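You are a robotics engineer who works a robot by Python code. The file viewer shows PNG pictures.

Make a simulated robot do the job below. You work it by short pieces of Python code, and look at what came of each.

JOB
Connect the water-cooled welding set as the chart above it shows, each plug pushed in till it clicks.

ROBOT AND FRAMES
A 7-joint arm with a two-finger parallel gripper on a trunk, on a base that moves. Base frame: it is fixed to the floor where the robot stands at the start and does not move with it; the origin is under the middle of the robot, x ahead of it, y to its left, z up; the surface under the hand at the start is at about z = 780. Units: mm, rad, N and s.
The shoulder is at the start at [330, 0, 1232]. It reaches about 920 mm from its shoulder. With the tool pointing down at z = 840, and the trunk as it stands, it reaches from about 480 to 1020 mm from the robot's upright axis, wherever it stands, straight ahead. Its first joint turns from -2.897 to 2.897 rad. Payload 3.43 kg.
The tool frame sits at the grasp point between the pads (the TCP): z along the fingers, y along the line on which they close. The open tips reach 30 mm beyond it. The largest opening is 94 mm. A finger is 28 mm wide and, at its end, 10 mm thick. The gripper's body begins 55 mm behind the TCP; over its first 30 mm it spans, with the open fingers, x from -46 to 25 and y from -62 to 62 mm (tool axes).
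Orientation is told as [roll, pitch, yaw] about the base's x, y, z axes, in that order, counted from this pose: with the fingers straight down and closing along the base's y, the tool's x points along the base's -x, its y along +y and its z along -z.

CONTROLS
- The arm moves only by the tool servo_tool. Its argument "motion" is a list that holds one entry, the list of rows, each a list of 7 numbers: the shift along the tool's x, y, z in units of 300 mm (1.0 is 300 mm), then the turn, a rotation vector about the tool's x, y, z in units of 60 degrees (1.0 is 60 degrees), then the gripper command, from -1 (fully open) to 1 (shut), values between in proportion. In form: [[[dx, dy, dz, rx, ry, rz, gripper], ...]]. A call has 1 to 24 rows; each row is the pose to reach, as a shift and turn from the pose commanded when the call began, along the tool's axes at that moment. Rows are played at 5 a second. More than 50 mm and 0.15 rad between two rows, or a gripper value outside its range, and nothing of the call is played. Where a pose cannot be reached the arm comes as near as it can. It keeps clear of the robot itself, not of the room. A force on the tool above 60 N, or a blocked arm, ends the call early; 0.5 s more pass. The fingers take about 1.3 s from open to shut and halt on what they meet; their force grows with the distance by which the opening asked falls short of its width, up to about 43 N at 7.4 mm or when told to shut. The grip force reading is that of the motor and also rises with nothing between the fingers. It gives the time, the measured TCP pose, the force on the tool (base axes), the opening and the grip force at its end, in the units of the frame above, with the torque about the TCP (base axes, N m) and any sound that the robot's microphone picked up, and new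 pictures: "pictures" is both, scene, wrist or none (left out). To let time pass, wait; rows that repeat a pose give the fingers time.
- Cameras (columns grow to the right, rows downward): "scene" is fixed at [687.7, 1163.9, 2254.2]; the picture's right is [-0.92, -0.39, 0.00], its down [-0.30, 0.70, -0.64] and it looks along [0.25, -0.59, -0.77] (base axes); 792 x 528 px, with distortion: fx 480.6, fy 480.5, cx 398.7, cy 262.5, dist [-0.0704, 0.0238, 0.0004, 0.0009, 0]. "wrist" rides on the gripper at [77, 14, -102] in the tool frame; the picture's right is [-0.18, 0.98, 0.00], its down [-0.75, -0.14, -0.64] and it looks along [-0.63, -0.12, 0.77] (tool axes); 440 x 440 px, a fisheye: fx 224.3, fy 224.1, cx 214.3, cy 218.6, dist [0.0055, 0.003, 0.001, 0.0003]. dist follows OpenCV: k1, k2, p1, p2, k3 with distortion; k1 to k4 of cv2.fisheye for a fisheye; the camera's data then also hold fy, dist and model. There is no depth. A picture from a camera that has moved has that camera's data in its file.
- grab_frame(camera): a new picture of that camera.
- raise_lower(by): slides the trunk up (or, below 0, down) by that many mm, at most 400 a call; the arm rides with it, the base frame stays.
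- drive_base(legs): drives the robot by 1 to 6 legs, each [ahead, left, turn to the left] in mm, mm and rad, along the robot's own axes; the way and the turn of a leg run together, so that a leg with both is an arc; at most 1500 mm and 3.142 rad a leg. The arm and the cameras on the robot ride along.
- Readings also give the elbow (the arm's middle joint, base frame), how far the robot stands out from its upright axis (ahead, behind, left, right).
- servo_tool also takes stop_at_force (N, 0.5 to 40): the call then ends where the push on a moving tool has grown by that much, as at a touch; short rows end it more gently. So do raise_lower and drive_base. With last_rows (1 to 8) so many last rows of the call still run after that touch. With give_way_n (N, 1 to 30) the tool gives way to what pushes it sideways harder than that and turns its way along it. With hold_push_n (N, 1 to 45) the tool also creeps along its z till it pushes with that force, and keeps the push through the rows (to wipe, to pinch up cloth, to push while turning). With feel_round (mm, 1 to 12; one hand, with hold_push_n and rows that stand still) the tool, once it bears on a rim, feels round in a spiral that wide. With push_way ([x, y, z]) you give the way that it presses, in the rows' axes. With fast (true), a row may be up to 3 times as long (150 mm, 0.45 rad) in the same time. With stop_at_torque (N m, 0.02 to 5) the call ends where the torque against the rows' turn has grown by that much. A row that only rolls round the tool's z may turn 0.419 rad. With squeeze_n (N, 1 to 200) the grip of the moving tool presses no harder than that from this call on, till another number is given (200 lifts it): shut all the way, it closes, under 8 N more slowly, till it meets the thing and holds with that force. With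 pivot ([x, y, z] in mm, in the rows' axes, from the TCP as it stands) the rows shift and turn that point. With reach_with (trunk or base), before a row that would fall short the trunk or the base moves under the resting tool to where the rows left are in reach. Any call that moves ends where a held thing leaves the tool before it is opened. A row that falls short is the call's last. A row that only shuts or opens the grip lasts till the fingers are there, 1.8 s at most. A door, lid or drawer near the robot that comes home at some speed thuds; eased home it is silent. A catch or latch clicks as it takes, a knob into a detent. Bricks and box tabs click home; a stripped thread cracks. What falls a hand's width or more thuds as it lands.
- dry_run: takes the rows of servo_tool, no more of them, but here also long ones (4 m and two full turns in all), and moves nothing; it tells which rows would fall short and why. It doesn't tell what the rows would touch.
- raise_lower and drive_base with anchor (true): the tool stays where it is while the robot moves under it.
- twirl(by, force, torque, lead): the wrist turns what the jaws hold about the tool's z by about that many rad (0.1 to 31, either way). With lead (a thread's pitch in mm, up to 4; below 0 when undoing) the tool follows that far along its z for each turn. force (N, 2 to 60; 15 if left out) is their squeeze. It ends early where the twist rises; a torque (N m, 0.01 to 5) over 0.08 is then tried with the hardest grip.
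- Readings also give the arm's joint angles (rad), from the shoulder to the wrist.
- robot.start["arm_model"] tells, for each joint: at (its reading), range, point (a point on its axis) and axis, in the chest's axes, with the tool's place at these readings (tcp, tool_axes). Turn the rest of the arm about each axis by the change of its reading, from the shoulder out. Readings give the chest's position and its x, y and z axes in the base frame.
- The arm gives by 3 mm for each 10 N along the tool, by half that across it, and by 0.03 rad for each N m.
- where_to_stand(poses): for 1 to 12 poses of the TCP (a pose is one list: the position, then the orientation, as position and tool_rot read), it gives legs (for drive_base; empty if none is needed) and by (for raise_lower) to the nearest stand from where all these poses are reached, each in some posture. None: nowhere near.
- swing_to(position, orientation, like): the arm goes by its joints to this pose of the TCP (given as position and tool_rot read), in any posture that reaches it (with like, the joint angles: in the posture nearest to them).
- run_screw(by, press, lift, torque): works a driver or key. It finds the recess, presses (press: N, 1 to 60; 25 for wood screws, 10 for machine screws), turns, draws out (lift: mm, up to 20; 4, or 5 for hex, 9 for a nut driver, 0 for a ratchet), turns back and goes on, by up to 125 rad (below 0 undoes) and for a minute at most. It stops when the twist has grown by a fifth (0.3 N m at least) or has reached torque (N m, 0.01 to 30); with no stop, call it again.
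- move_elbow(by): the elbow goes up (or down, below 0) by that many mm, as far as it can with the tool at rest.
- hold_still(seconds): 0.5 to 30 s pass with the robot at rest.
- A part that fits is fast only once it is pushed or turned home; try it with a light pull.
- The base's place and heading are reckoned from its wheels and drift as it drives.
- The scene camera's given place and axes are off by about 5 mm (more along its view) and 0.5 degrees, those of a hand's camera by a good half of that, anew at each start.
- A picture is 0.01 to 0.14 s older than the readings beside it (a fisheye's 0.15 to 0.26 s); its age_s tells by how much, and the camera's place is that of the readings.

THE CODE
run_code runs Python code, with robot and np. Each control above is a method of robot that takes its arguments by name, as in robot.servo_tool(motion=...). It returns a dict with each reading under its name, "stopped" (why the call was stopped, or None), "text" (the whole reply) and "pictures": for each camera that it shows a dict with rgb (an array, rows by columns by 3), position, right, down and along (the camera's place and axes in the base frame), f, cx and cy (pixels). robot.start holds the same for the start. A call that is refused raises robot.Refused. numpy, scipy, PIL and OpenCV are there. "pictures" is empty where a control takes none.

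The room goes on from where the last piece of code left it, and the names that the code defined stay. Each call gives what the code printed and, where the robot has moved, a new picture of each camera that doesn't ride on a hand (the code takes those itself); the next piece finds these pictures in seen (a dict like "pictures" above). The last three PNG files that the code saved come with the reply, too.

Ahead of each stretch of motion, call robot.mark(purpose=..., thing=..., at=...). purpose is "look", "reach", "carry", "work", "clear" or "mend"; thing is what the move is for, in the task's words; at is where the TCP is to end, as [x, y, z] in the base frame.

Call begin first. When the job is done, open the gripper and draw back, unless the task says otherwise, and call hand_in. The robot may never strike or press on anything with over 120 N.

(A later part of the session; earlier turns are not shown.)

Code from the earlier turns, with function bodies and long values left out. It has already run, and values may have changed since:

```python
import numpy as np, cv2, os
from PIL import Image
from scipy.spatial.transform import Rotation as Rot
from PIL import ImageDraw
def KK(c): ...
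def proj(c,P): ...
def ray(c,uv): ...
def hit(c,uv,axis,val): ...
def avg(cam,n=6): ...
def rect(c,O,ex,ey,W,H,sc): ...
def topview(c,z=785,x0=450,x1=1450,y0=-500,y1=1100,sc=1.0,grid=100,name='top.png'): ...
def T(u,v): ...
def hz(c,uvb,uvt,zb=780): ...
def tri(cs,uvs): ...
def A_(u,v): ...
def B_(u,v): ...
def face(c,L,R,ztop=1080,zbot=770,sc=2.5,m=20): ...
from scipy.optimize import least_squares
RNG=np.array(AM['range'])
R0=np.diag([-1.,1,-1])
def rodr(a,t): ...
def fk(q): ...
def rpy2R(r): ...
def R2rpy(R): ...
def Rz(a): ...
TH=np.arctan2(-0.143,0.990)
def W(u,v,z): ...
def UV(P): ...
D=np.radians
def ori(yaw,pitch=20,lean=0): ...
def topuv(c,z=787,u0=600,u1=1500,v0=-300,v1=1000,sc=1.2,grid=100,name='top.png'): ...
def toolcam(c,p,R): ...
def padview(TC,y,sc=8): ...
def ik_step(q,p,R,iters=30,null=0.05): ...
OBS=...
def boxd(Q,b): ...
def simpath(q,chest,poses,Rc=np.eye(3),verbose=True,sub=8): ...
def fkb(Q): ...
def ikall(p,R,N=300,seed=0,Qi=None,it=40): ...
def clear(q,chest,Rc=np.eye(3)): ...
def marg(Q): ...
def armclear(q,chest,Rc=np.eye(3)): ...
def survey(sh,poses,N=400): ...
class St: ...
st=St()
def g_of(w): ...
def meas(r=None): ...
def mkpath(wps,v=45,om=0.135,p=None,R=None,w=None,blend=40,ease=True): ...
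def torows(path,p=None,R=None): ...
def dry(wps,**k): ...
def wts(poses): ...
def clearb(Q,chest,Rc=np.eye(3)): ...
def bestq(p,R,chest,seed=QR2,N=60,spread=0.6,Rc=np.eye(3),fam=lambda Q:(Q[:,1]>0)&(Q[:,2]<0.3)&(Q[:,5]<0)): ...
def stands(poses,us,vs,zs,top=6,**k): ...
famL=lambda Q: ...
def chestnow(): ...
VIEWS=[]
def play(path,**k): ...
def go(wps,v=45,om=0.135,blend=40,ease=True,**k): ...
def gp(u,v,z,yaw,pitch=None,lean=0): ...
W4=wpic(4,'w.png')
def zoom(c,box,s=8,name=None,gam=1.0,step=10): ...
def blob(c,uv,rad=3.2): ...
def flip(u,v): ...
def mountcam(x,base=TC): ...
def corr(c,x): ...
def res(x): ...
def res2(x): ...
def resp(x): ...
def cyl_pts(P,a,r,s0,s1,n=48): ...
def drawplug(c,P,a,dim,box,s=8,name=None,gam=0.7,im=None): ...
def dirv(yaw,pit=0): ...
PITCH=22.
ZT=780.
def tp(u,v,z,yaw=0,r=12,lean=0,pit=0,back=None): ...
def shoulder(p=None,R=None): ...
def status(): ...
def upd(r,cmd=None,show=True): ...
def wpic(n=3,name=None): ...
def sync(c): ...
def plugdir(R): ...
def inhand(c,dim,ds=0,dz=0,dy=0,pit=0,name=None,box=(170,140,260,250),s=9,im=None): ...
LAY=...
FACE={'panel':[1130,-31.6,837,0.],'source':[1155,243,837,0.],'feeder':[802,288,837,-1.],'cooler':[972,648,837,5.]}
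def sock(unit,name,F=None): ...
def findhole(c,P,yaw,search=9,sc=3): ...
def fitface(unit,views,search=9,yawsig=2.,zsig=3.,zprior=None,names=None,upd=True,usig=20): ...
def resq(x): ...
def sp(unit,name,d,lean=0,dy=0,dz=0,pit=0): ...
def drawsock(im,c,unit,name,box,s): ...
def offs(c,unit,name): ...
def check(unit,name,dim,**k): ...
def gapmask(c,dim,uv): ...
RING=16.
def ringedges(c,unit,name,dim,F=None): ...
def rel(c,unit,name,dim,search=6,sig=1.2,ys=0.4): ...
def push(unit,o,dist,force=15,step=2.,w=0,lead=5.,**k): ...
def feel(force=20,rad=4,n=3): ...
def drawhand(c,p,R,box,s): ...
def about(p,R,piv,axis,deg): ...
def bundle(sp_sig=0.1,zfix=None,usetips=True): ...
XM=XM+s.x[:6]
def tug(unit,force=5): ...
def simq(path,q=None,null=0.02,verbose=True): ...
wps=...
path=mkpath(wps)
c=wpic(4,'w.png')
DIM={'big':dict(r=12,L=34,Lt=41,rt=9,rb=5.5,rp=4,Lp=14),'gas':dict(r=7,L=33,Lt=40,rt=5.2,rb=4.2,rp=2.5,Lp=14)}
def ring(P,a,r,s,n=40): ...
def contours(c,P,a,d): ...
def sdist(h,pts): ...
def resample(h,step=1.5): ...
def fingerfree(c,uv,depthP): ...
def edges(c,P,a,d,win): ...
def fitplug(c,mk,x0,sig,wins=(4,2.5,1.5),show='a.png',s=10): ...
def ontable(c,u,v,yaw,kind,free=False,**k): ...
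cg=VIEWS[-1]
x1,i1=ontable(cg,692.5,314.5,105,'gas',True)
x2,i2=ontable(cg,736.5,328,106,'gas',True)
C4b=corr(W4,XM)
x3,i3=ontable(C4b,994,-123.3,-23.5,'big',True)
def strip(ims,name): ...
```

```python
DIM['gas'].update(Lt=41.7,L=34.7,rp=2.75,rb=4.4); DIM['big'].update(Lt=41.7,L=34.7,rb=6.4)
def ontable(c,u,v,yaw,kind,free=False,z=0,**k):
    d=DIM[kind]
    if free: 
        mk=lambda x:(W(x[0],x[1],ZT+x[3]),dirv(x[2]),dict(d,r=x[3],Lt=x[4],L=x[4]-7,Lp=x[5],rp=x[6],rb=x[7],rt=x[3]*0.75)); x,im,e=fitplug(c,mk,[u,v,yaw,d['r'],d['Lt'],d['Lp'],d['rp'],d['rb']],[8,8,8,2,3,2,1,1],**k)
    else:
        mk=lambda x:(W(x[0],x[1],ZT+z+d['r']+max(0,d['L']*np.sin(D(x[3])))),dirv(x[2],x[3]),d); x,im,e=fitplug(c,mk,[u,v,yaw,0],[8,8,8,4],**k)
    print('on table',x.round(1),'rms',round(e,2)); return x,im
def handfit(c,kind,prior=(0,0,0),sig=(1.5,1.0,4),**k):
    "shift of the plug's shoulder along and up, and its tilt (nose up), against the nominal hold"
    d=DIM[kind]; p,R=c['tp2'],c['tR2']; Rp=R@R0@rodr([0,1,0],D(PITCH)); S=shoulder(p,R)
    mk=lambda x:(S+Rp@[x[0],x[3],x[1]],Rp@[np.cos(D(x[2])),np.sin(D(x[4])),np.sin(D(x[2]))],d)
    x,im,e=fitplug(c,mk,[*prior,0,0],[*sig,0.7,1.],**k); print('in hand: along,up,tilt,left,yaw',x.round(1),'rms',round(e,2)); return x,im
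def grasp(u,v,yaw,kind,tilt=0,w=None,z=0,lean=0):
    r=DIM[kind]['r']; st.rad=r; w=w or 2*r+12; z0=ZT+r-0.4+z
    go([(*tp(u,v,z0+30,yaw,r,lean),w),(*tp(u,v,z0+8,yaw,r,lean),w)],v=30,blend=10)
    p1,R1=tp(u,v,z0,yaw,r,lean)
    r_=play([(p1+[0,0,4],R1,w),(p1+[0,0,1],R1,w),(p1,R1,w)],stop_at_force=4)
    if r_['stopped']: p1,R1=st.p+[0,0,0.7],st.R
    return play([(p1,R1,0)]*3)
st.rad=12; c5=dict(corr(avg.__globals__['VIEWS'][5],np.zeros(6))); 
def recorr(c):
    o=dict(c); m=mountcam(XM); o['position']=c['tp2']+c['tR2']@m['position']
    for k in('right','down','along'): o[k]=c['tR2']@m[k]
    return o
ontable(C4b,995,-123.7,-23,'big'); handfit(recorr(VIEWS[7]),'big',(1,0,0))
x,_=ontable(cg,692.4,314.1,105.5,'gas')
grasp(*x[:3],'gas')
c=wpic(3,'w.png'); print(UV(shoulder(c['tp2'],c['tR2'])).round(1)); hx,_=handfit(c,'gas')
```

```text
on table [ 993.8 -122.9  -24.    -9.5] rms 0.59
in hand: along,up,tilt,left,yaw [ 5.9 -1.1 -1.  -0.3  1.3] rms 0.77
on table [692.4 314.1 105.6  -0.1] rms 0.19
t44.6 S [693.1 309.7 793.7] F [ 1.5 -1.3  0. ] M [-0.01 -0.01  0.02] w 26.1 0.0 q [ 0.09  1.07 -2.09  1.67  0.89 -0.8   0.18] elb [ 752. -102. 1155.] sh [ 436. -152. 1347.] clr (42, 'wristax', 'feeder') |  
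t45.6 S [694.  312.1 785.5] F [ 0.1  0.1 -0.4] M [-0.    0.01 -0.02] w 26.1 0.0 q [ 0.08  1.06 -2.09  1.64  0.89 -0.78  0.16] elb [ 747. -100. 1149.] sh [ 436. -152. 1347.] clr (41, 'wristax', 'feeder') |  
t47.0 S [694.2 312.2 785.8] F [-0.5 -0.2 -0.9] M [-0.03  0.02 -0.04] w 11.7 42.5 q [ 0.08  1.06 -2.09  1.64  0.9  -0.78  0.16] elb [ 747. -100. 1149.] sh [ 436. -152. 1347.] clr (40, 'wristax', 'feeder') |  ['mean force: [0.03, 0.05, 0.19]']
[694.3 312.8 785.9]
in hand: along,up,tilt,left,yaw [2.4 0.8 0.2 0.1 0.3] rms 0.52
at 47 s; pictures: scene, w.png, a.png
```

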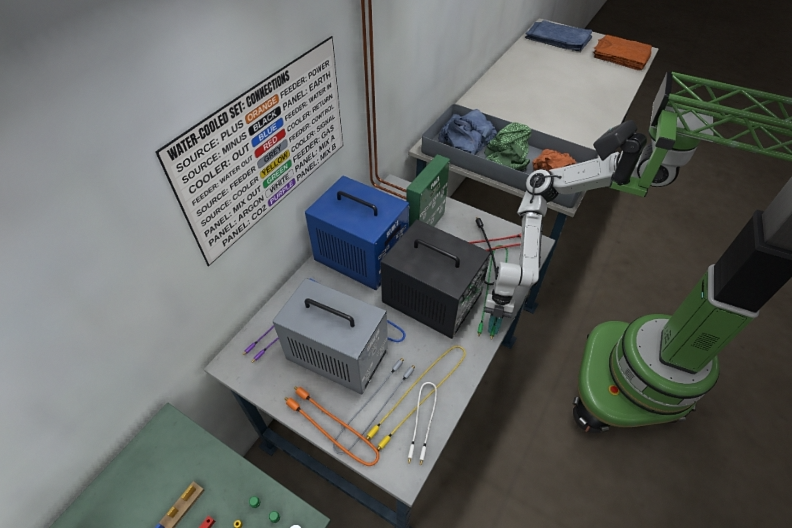

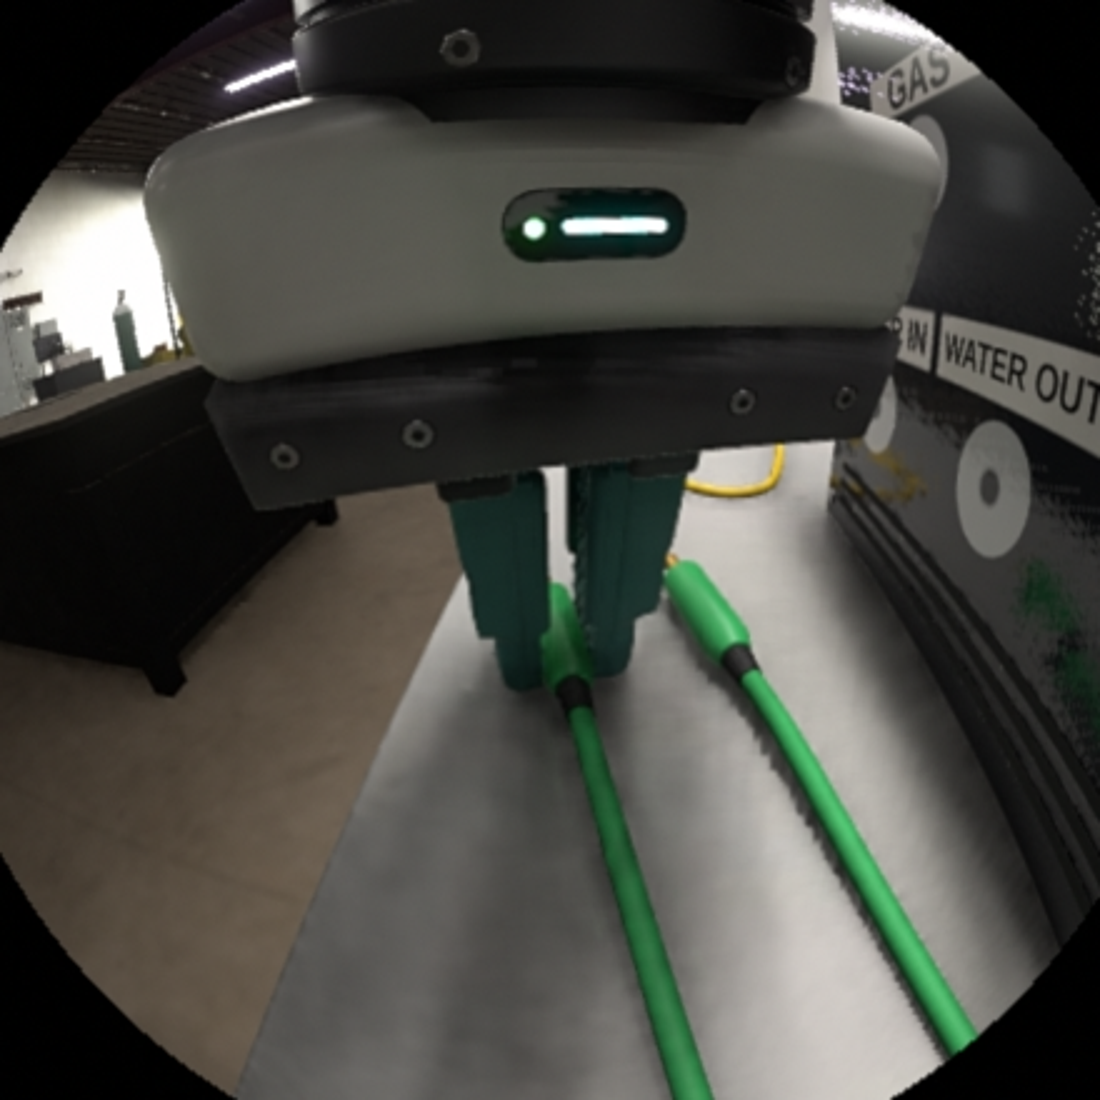

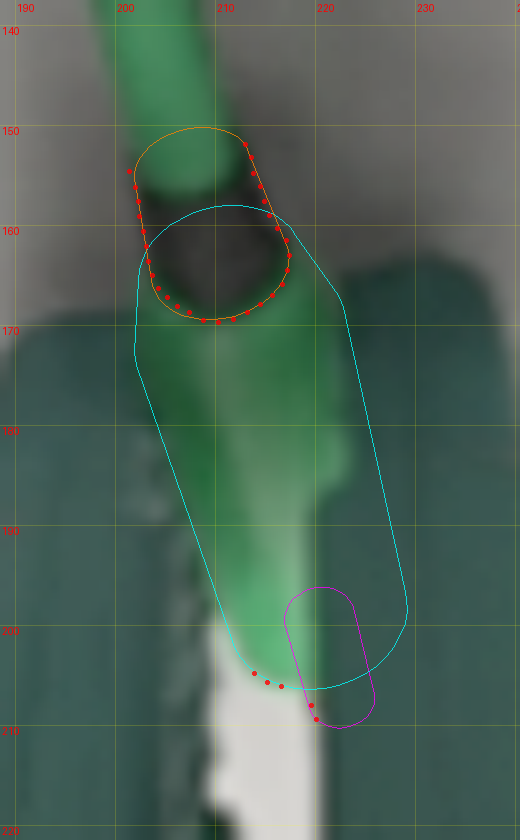

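```python
st.hx=hx; st.kind='gas'
def plugframe(R): return R@R0@rodr([0,1,0],D(PITCH))
def realplug(p,R):
    Rp=plugframe(R); h=st.hx; return shoulder(p,R)+Rp@[h[0],h[3]*0.5,h[1]], Rp@[np.cos(D(h[2])),0,np.sin(D(h[2]))]
def sp(unit,name,d,lean=0,dy=0,dz=0,pit=0.6):
    "pose with the held plug's real shoulder d mm before the socket, its axis level"
    s=W(*sock(unit,name)); y=FACE[unit][3]; a=dirv(y); b=dirv(y+90)
    Rp=Rz(TH+D(y))@rodr([1,0,0],D(lean))@rodr([0,1,0],-D(pit-st.hx[2])); R=Rp@rodr([0,1,0],-D(PITCH))@R0
    P,_=realplug(np.zeros(3),R); return s-d*a+dy*b+[0,0,dz]-P,R
def gapmask(c,dim,uv):
    P,a=realplug(c['tp2'],c['tR2']); ok=fingerfree(c,uv,P+a*60)&fingerfree(c,uv+[1.2,0],P+a*60)&fingerfree(c,uv-[1.2,0],P+a*60)&(uv[:,1]<250-(uv[:,0]-215)*0.11)
    for h in contours(c,P,a,dim): ok&=sdist(h,uv)>1.5
    return ok
def rel(c,unit,name,search=6,sig=1.2,ys=0.4,ring_=True):
    dim=DIM[st.kind]; F0=np.array(FACE[unit],float); obs=[]
    for n in LAY[unit]:
        if n==name or (unit,n) in DONE: continue
        h=findhole(c,W(*sock(unit,n)),F0[3],search)
        if h: obs.append((n,h[0]))
    F=F0; E=np.zeros((0,2))
    for it in range(3):
        if ring_ and (it or not obs): E=ringedges(c,unit,name,dim,F)
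        def f(x):
            out=list((x[:3]-F0[:3])/sig)+[(x[3]-F0[3])/ys]
            for n,uv in obs: out+=list((proj(c,W(*sock(unit,n,x)))-uv)/0.35)
            if len(E):
                P=W(*sock(unit,name,x)); a=dirv(x[3]); r=ray(c,E); X=c['position']+r*(((P-c['position'])@a)/(r@a))[:,None]
                out+=list((np.linalg.norm(X-P,axis=1)-RING)/0.5)
            return np.array(out)
        s=least_squares(f,F,loss='soft_l1'); F=s.x
    P,a=realplug(c['tp2'],c['tR2']); y=F[3]; S=P+a*14-W(*sock(unit,name,F)); o=np.array([14-S@dirv(y),S@dirv(y+90),S[2]]); au=UV(a)
    print('rel: shoulder before, tip left, tip up',o.round(1),'yaw,pitch',np.degrees([np.arctan2(au[1],au[0])-D(y),np.arcsin(au[2])]).round(1),'face',F.round(1),[n for n,_ in obs],len(E),'edge pts, chi',(s.fun**2).sum().round(1))
    keep=FACE[unit]; FACE[unit]=F; box=(180,145,260,250); im=zoom(c,box,9,gam=0.6); drawsock(im,c,unit,name,box,9); FACE[unit]=keep; d=ImageDraw.Draw(im,'RGBA')
    for h,col in zip(contours(c,P,a,dim),[(255,0,255,200),(0,255,255,200),(255,128,0,200)]): d.line([tuple(q) for q in (np.r_[h,h[:1]]-box[:2]+.5)*9],fill=col)
    for e in E: x=(e-box[:2]+.5)*9; d.ellipse([x[0]-2,x[1]-2,x[0]+2,x[1]+2],fill=(255,0,0))
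    big=Image.fromarray(c['rgb'][::-1,::-1]).resize((945,945),Image.BICUBIC); strip([big,im],'a.png'); return o,F
DONE={('panel','EARTH')}
def simq(path,q=None,null=0.0,verbose=True,chest=None):
    ch,Rc=chestnow(); ch=ch if chest is None else chest; q=np.array(st.r['joint angles']) if q is None else q; worst=(999,); wm=(9,); wb=(999,); we=0
    for i,(p,R,w) in enumerate(path):
        q,e,er=ik_step(q,Rc.T@(p-ch),Rc.T@R,iters=9,null=null if marg(q)>0.15 else 0.3); c=clear(q,ch,Rc); we=max(we,e+100*er)
        k=min([k for k in c if k not in('body','hand','cam')],key=lambda k:c[k]); worst=min(worst,c[k]+(k,i)); m=np.minimum(q-RNG[:,0],RNG[:,1]-q); wm=min(wm,(round(float(m.min()),2),'j%d'%(m.argmin()+1),i))
        k=min(('body','hand','cam'),key=lambda k:c[k]); wb=min(wb,c[k]+(k,i))
    if verbose: print(len(path),'rows; end q',q.round(2),'elb',UV(Rc@fk(q)[2][3]+ch).round(),'arm',worst,'hand',wb,'margin',wm,'err',round(we,1))
    st.sim=(worst[0],wb[0],wm[0],we); return q
def safego(wps,minarm=20,minhand=5,**k):
    pk={x:k.pop(x) for x in ('v','om','blend','ease') if x in k}; path=mkpath(wps,**pk); simq(path)
    assert st.sim[0]>=minarm and st.sim[1]>=minhand and st.sim[3]<3, st.sim
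    return play(path,**k)
OBS.update(feeder=[803,1106,158,398,1020],source=[1152,1460,120,362,1044],panel=[1128,1195,-150,92,1070])
robot.mark(purpose='carry',thing='green plug to PANEL: MIX OUT',at=[float(x) for x in sp('panel','MIX OUT',0)[0]])
safego([(*tp(692,305,830,105,7),0),(*tp(690,190,930,92,7),0),(*tp(830,20,990,45,7),0),(*sp('panel','MIX OUT',110,dz=20),0),(*sp('panel','MIX OUT',50),0),(*sp('panel','MIX OUT',21),0)],v=40)
c=wpic(4); hx2,_=handfit(c,'gas',prior=hx[:3],show='b.png'); o,F=rel(c,'panel','MIX OUT')
```

```text
21 rows; end q [ 0.41  1.13 -1.63  1.35  0.78 -1.26  1.2 ] elb [ 768. -207. 1187.] arm (37, 'feeder', 'wristax', 0) hand (26, 'feeder', 'body', 0) margin (0.13, 'j4', 10) err 0.0
t51.8 S [1108.7   44.2  927.1] F [ 0.7 -0.3  0.5] M [ 0.01  0.01 -0.01] w 12.1 43.3 q [ 0.41  1.18 -1.69  1.34  0.83 -1.22  1.23] elb [ 776. -207. 1196.] sh [ 436. -150. 1344.] clr (79, 'cam', 'feeder') |  
in hand: along,up,tilt,left,yaw [2.8 0.8 2.2 0.2 0.7] rms 0.55
rel: shoulder before, tip left, tip up [16.9  0.5 -1.8] yaw,pitch [-0.5  0.6] face [1128.7  -30.8  840.2    0.5] ['ARGON', 'CO2', 'MIX A', 'MIX B'] 3 edge pts, chi 3.4
at 52 s; pictures: scene, b.png, a.png
```

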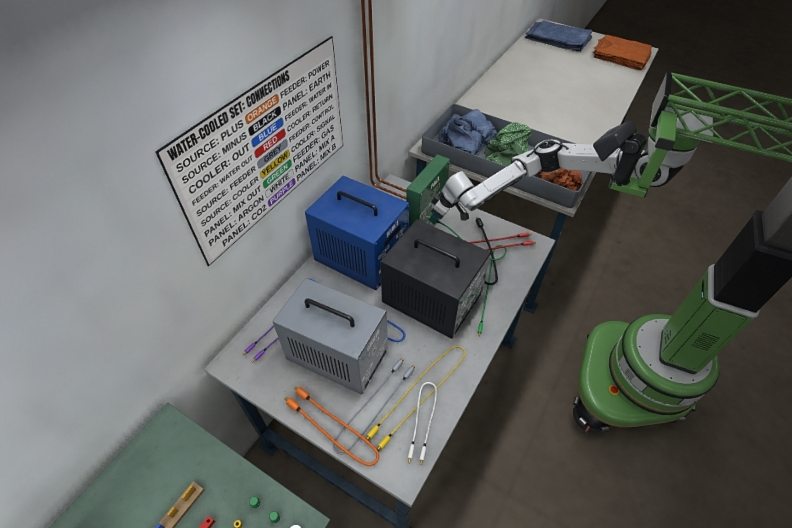

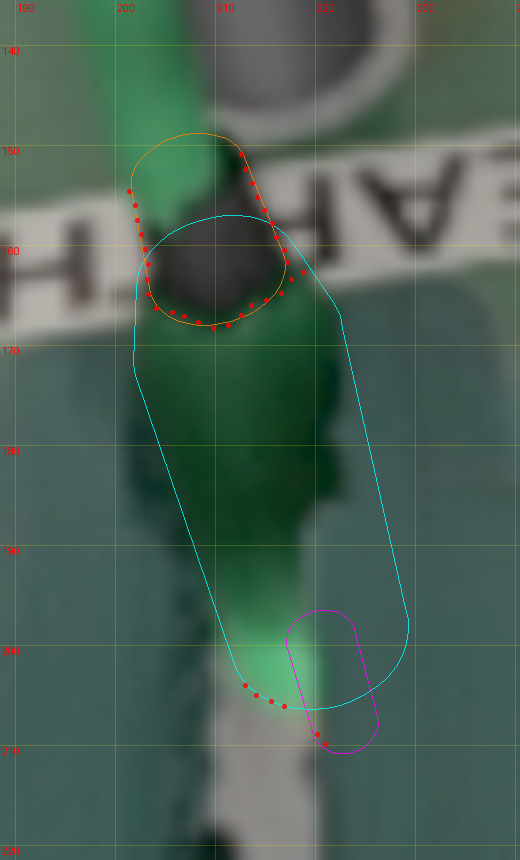

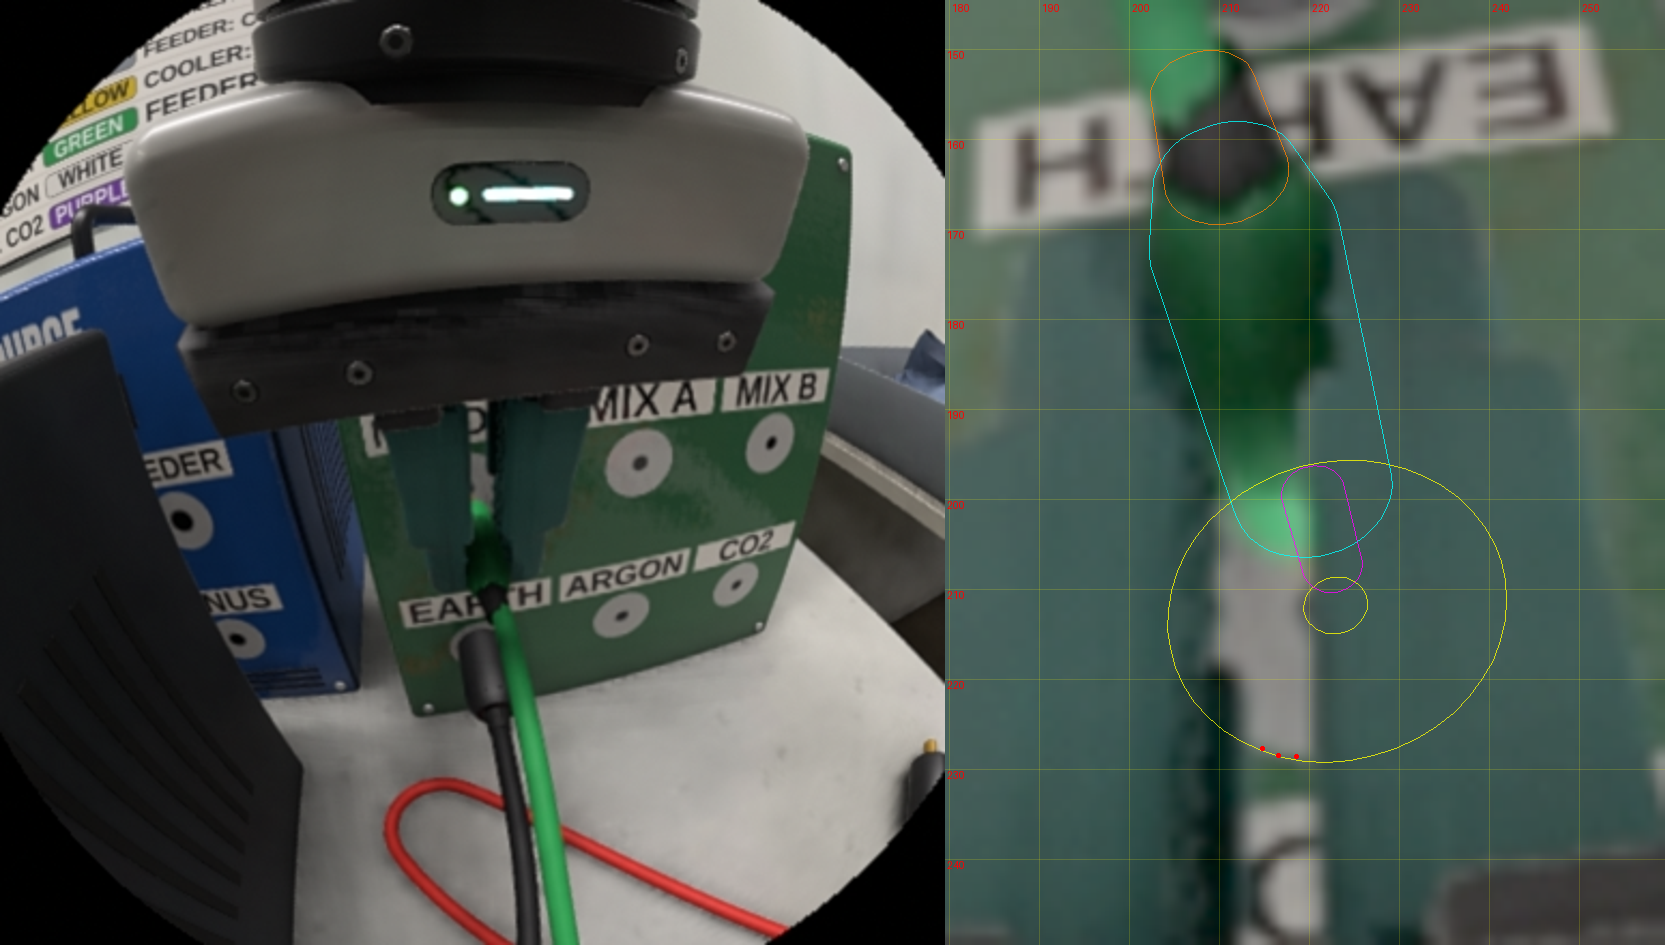

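```python
def insert(c,unit,name,o,force=20,over=8,pit=0.5,fixrot=True,step=2.):
    y=FACE[unit][3]; a=dirv(y); b=dirv(y+90); P,ax=realplug(st.p,st.R); tip=P+ax*14
    _,axm=realplug(c['tp2'],c['tR2']); _,axr=realplug(c['tp'],c['tR']); axm=(axm+axr)/2; want=dirv(y,pit)
    rv=np.cross(axm,want) if fixrot else np.zeros(3); Q=Rot.from_rotvec(rv).as_matrix(); R=Q@st.R; p=tip+Q@(st.p-tip)-o[1]*b-[0,0,o[2]]
    gap=o[0]-14; ds=[min(0,gap-3) if gap<6 else (gap-3)/2,gap-2.5]+list(np.arange(gap-2.5+step,o[0]+over+step,step))
    robot.mark(purpose='work',thing=f'push the plug into {unit.upper()}: {name}',at=[float(x) for x in p+a*o[0]])
    r=play([(p+a*d,R,0) for d in ds[:24]],stop_at_force=force); st.snap='snap' in r['text']; print('SNAP' if st.snap else 'no snap'); return r
def pinmoment():
    p,R=meas(); P,a=realplug(p,R); F=np.array(st.r.get('mean force',st.r['contact_force'])); return UV(np.array(st.r['ft_torque'])-np.cross(P+5*a-p,F)/1000).round(2)
st.hx=hx2; o,F=rel(c,'panel','MIX OUT')
r=insert(c,'panel','MIX OUT',o,force=20); print(pinmoment())
c=wpic(3); o,F=rel(c,'panel','MIX OUT')
```

```text
rel: shoulder before, tip left, tip up [16.5  0.5 -1.3] yaw,pitch [-0.5  2.6] face [1128.7  -30.8  840.2    0.5] ['ARGON', 'CO2', 'MIX A', 'MIX B'] 3 edge pts, chi 3.4
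t55.1 S [1127.9   44.6  929.5] F [-13.2  -3.    1. ] M [-0.06  0.3  -0.07] w 12.2 42.3 q [ 0.35  1.2  -1.65  1.2   0.93 -1.21  1.13] elb [ 779. -186. 1207.] sh [ 435. -151. 1346.] clr (79, 'cam', 'feeder') |  ['heard: snap']
SNAP
[ 0.02 -0.03  0.04]
rel: shoulder before, tip left, tip up [-1.7  0.1 -0.6] yaw,pitch [-0.6 -0. ] face [1130.   -29.8  840.3    0.5] ['ARGON', 'CO2', 'MIX A', 'MIX B'] 3 edge pts, chi 4.5
at 55 s; pictures: scene, a.png
```

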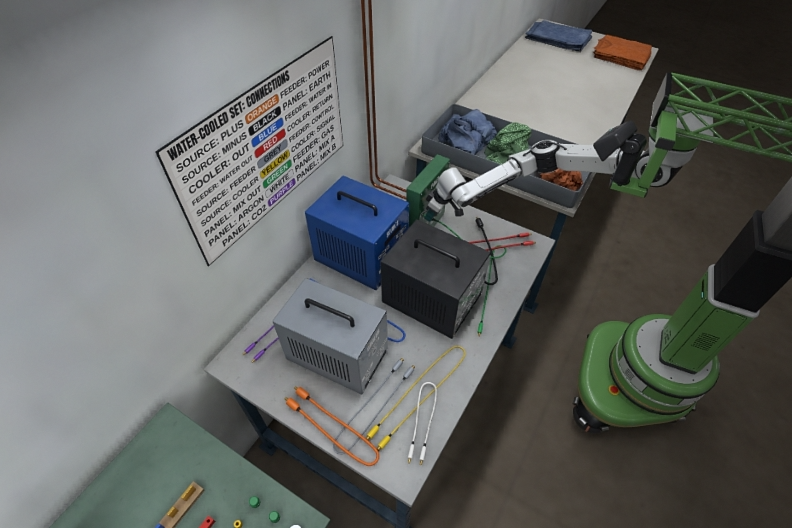

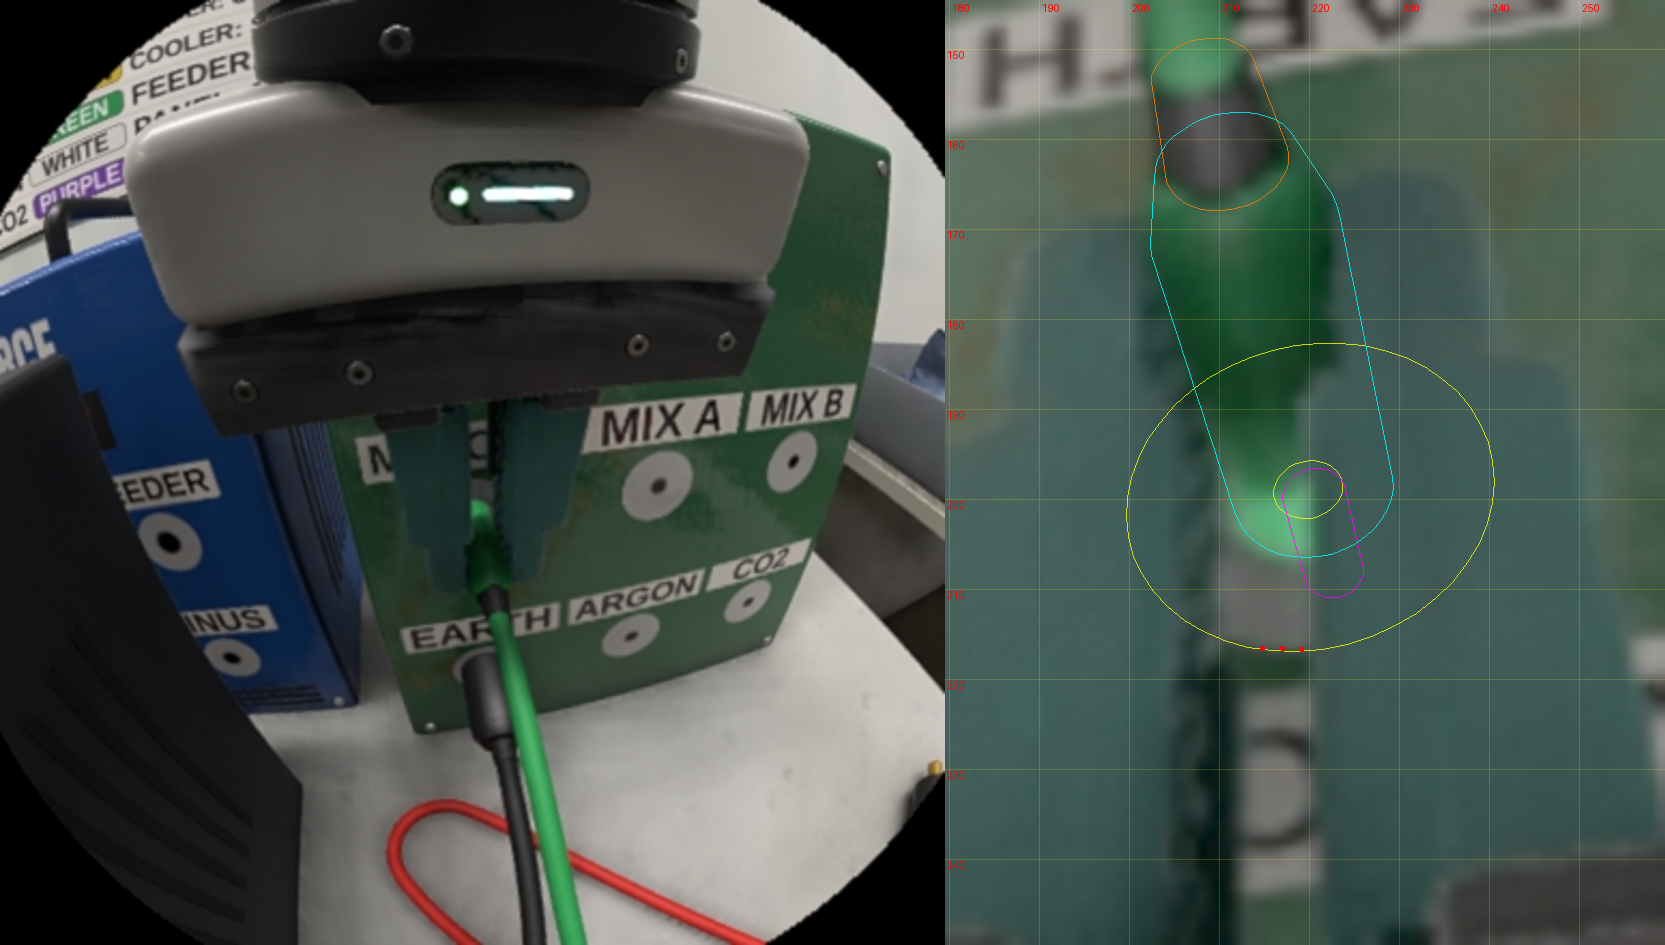

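```python
def tug(unit,force=4):
    a=dirv(FACE[unit][3]); f0=max(0,-np.dot(st.r['contact_force'],a)); p0=meas()[0]; d=f0*0.33+force*0.28
    r=play([(st.p-a*d*0.7,st.R,0),(st.p-a*d,st.R,0),(st.p-a*d,st.R,0),(st.p-a*d,st.R,0)]); f=float(np.dot(r.get('mean force',r['contact_force']),a))
    print('   pull',round(f,1),'N, hand moved',round(float((p0-meas()[0])@a),1)); return f
def release(unit,name,w=None,at=None):
    DONE.add((unit,name)); w=w or 2*st.rad+14
    robot.mark(purpose='clear',thing=f'plug in {unit.upper()}: {name}',at=[float(x) for x in (st.p-20*dirv(FACE[unit][3])+[0,0,50])])
    play([(st.p,st.R,w)]); st.p,st.R=meas()
f=tug('panel')
release('panel','MIX OUT')
st.hx=np.zeros(5)
safego([(st.p+W(-12,0,40),st.R,28),(*tp(960,20,1010,5,7),28),(*tp(850,40,1010,30,7),26)],v=45)
c=wpic(3,'w.png'); S1=avg('scene',4)
topuv(S1,u0=600,u1=1200,v0=-300,v1=500,sc=1.8,grid=50)
```

```text
t56.0 S [1127.8   44.4  929.4] F [-2.3 -0.9 -2.5] M [-0.01  0.12  0.  ] w 12.2 42.2 q [ 0.35  1.2  -1.66  1.21  0.92 -1.19  1.14] elb [ 778. -189. 1209.] sh [ 436. -151. 1347.] clr (79, 'cam', 'feeder') |  ['mean force: [-2.05, 0.33, -2.24]']
   pull -2.1 N, hand moved 0.3
t56.8 S [1128.2   45.9  929.4] F [-0.5 -0.4 -0.6] M [-0.01 -0.02  0.  ] w 28.1 0.0 q [ 0.35  1.2  -1.66  1.21  0.92 -1.19  1.14] elb [ 778. -189. 1209.] sh [ 436. -151. 1347.] clr (78, 'cam', 'feeder') |  ['mean force: [-0.63, -0.14, -0.87]']
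9 rows; end q [ 0.86  1.22 -1.91  2.4   0.73 -1.47  1.22] elb [ 717. -353. 1209.] arm (103, 'panel', 'wristax', 0) hand (12, 'panel', 'body', 0) margin (0.16, 'j4', 8) err 0.0
t59.2 S [ 851.    37.9 1007.4] F [0.5 0.2 0.5] M [-0.    0.01  0.02] w 25.7 0.1 q [ 0.87  1.22 -1.92  2.4   0.72 -1.47  1.21] elb [ 717. -354. 1210.] sh [ 437. -152. 1346.] clr (192, 'cam', 'feeder') |
at 59 s; pictures: scene, w.png, top.png
```

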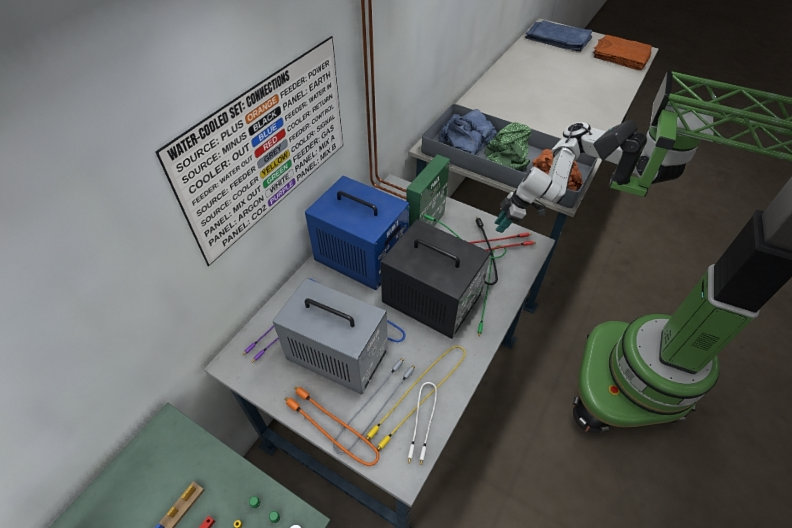

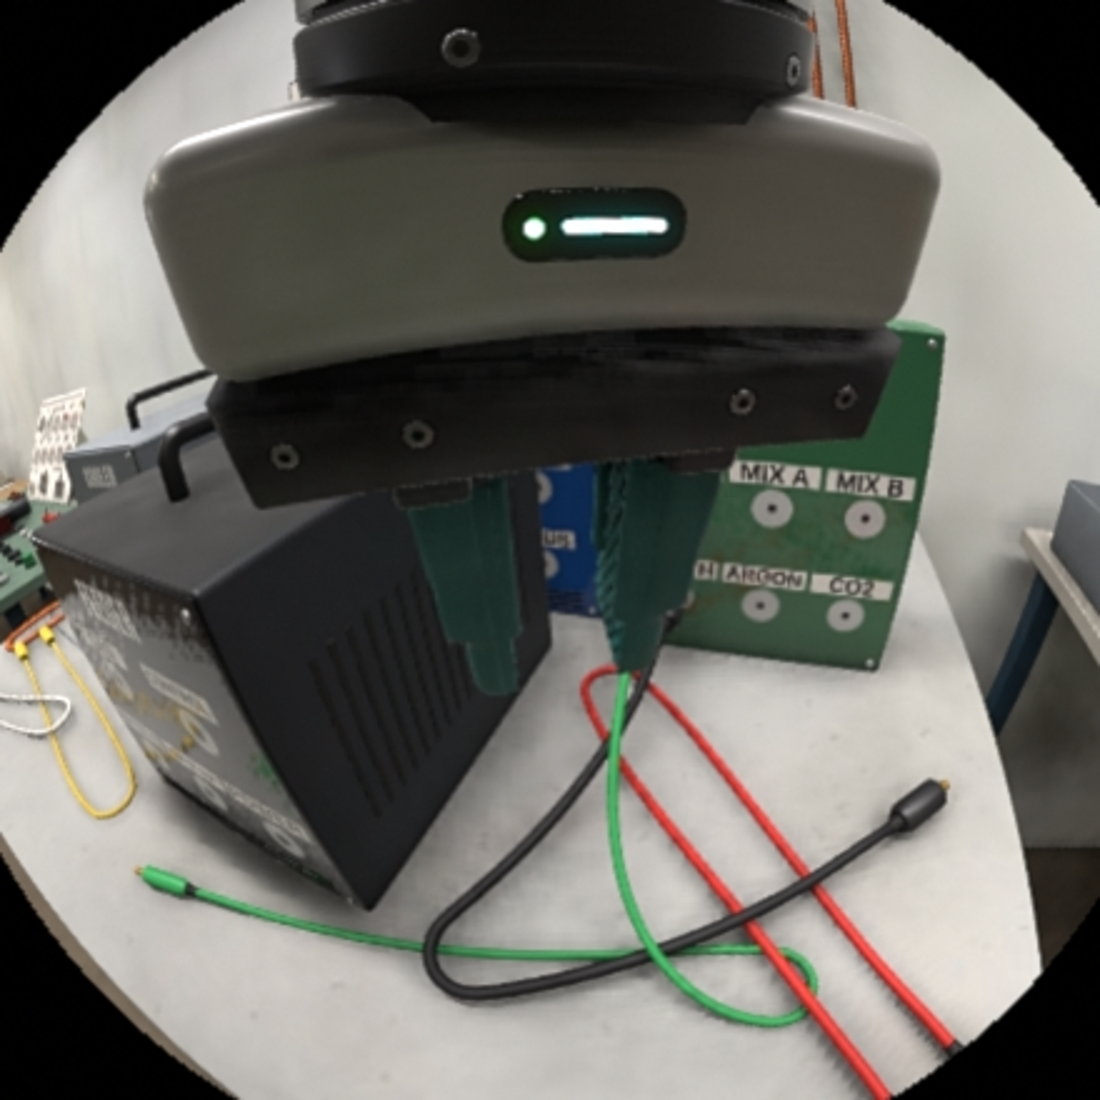

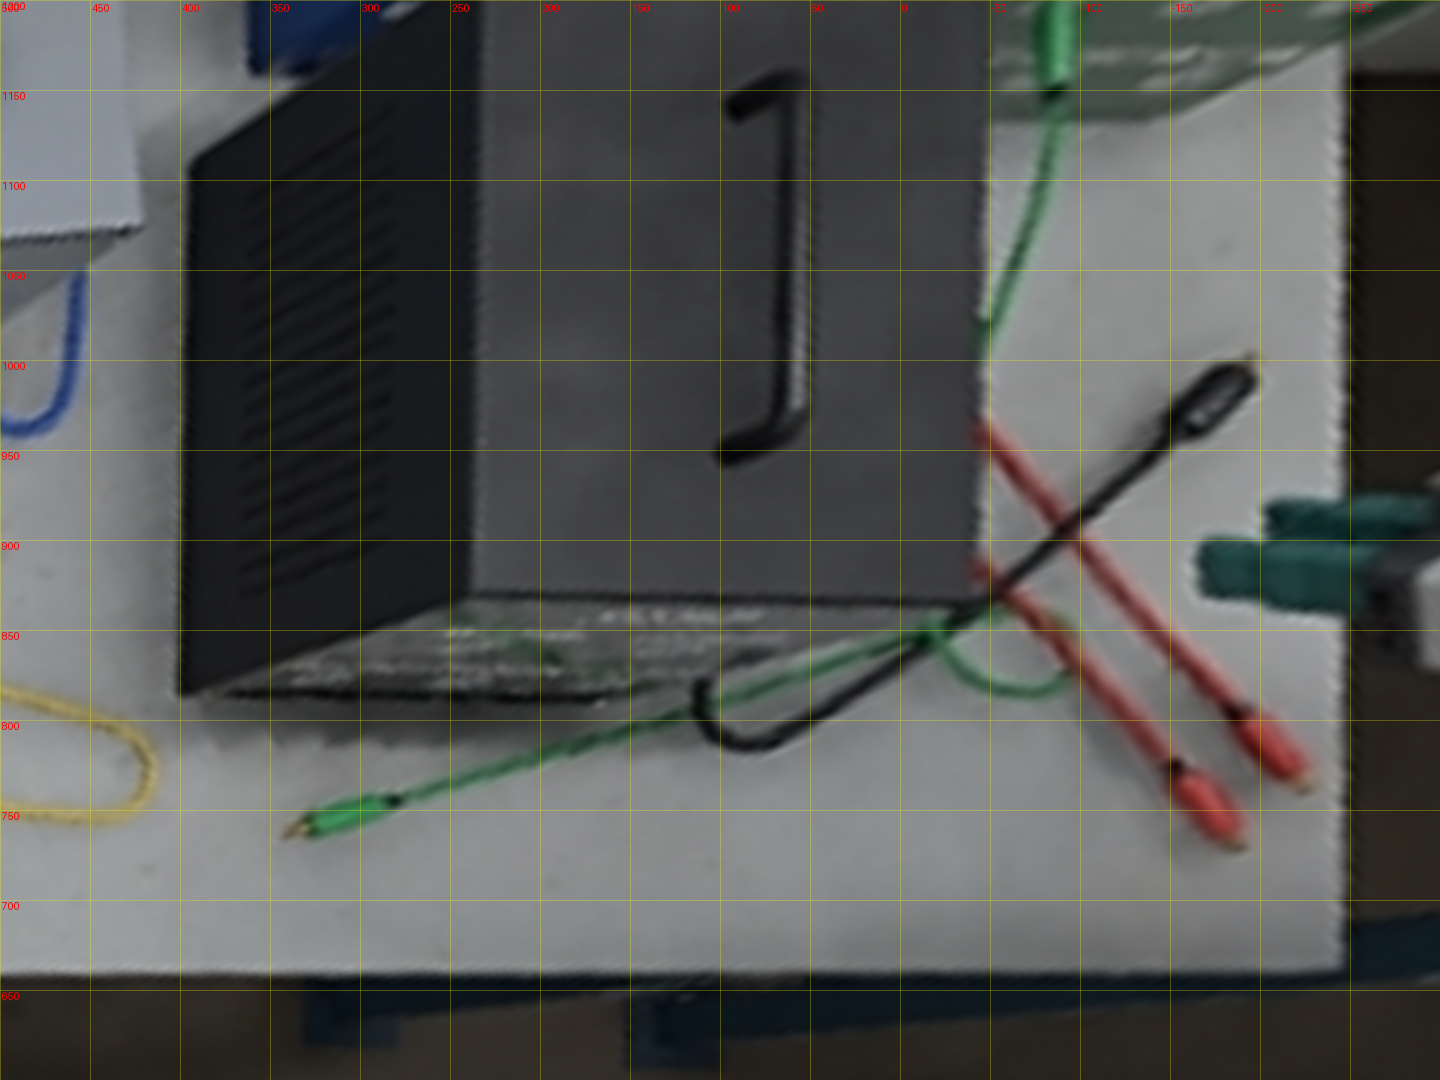

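```python
def tug(unit,force=4):
    a=dirv(FACE[unit][3]); f0=max(0,-np.dot(st.r['contact_force'],a)); p0=meas()[0]; d=f0*0.45+force*0.35
    r=play([(st.p-a*d*0.7,st.R,0),(st.p-a*d,st.R,0),(st.p-a*d,st.R,0),(st.p-a*d,st.R,0)]); f=float(np.dot(r.get('mean force',r['contact_force']),a))
    print('   pull',round(f,1),'N, hand moved',round(float((p0-meas()[0])@a),1)); return f
FACE['feeder']=[806,278,840,-1.]
o=fitface('feeder',[v for v in VIEWS if abs(UV(v['tp'])[0]-700)<30 and UV(v['tp'])[1]>250],search=10,zsig=0.5,zprior=840)
F=FACE['feeder']; OBS['feeder']=[F[0],F[0]+300,F[1]-122,F[1]+122,1020]
sync(c)
robot.mark(purpose='reach',thing='second plug of the green lead',at=[float(x) for x in tp(727,327,787,96,7)[0]])
safego([(*tp(720,130,960,75,7),40),(*tp(712,260,900,94,7),46),(*tp(722,318,845,96,7),46)])
c=wpic(3,'w.png'); x,_=ontable(c,736.5,327.4,105.6,'gas')
```

```text
feeder [805.3 278.8 840.1  -1.1] sd [0.7 0.7 0.4 0.2] chi 0.9 [(0, 'WATER IN'), (0, 'WATER OUT'), (0, 'POWER'), (1, 'WATER OUT')]
12 rows; end q [ 0.16  0.97 -1.88  1.75  0.84 -1.05  0.22] elb [ 738. -124. 1129.] arm (38, 'feeder', 'wristax', 11) hand (11, 'feeder', 'body', 11) margin (0.12, 'j4', 2) err 0.0
t62.3 S [720.6 318.8 845.7] F [-0.4  0.4  0. ] M [ 0.   -0.01  0.04] w 45.9 0.1 q [ 0.12  1.13 -2.02  1.76  0.89 -0.89  0.36] elb [ 766. -110. 1174.] sh [ 437. -151. 1347.] clr (40, 'wristax', 'feeder') |  
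on table [739.1 327.4 106.4  -0.2] rms 0.29
at 62 s; pictures: scene, w.png, a.png
```

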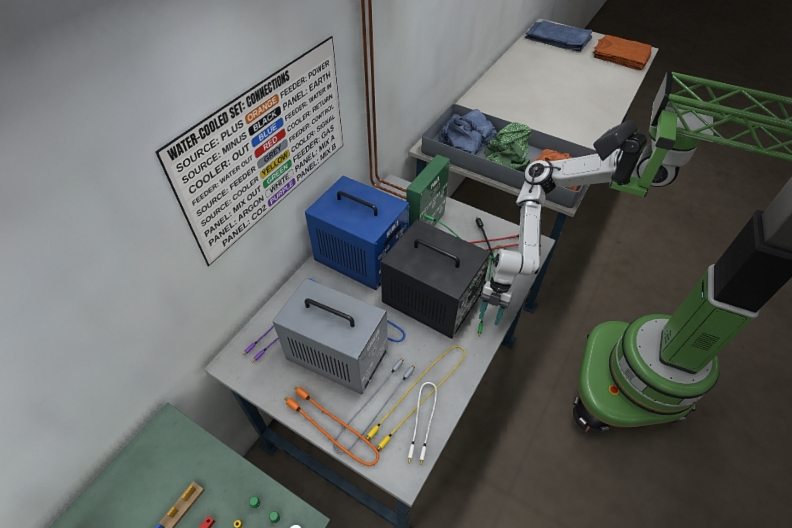

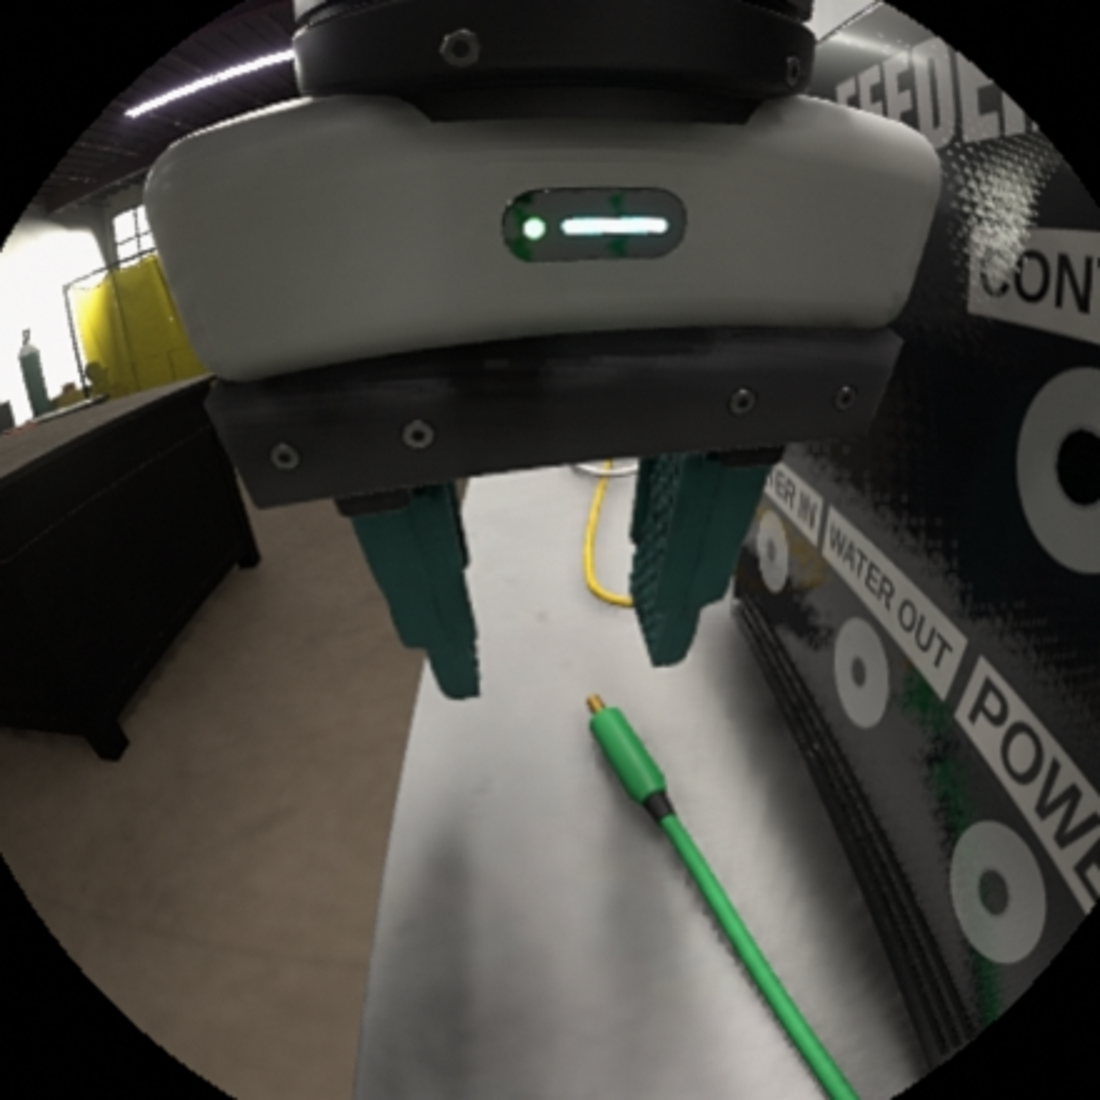

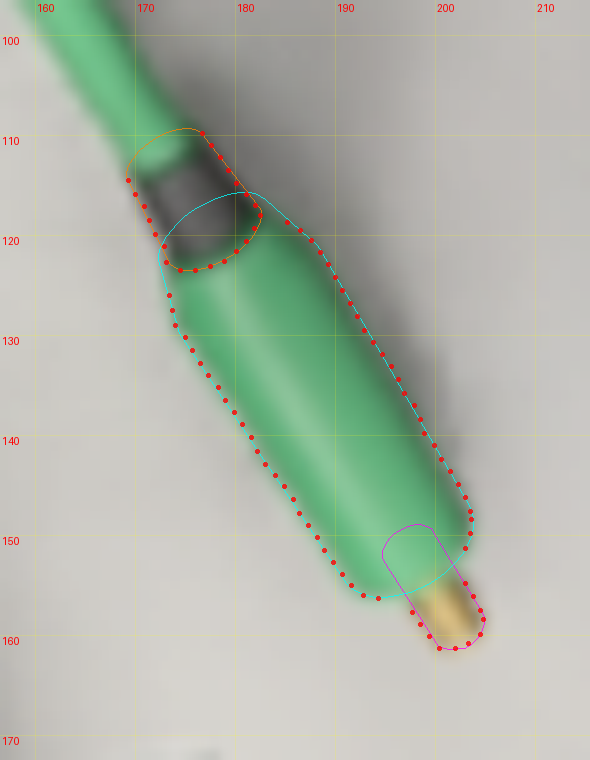

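```python
sync(c)
grasp(724,326,96,'gas',w=68)
if st.r['grip_width']>20: play([(st.p,st.R,0)]*2)
c=wpic(3,'w.png'); hx,_=handfit(c,'gas',prior=(1,0.5,0),sig=(3,1,4))
```

```text
t63.3 S [720.2 325.4 793.1] F [-0.1 -0.4 -0.1] M [ 0.01  0.03 -0.01] w 67.9 0.1 q [ 0.07  1.04 -2.04  1.61  0.85 -0.83  0.32] elb [ 745.  -98. 1146.] sh [ 437. -151. 1347.] clr (29, 'wristax', 'feeder') |  
t64.3 S [721.8 324.3 788.3] F [ 0.1  0.  -0.4] M [ 0.   -0.01 -0.01] w 67.9 0.1 q [ 0.07  1.03 -2.04  1.59  0.85 -0.82  0.31] elb [ 740.  -94. 1144.] sh [ 437. -151. 1347.] clr (28, 'wristax', 'feeder') |  
t66.1 S [722.1 323.4 788.3] F [0.4 0.7 0.5] M [ 0.02 -0.02  0.02] w 12.2 43.1 q [ 0.07  1.03 -2.04  1.59  0.84 -0.82  0.31] elb [ 740.  -94. 1144.] sh [ 437. -151. 1347.] clr (28, 'wristax', 'feeder') |  ['mean force: [0.26, -0.06, 0.29]']
in hand: along,up,tilt,left,yaw [ 0.4 -1.9  2.9  0.4  1.4] rms 0.57
at 66 s; pictures: scene, w.png, a.png
```

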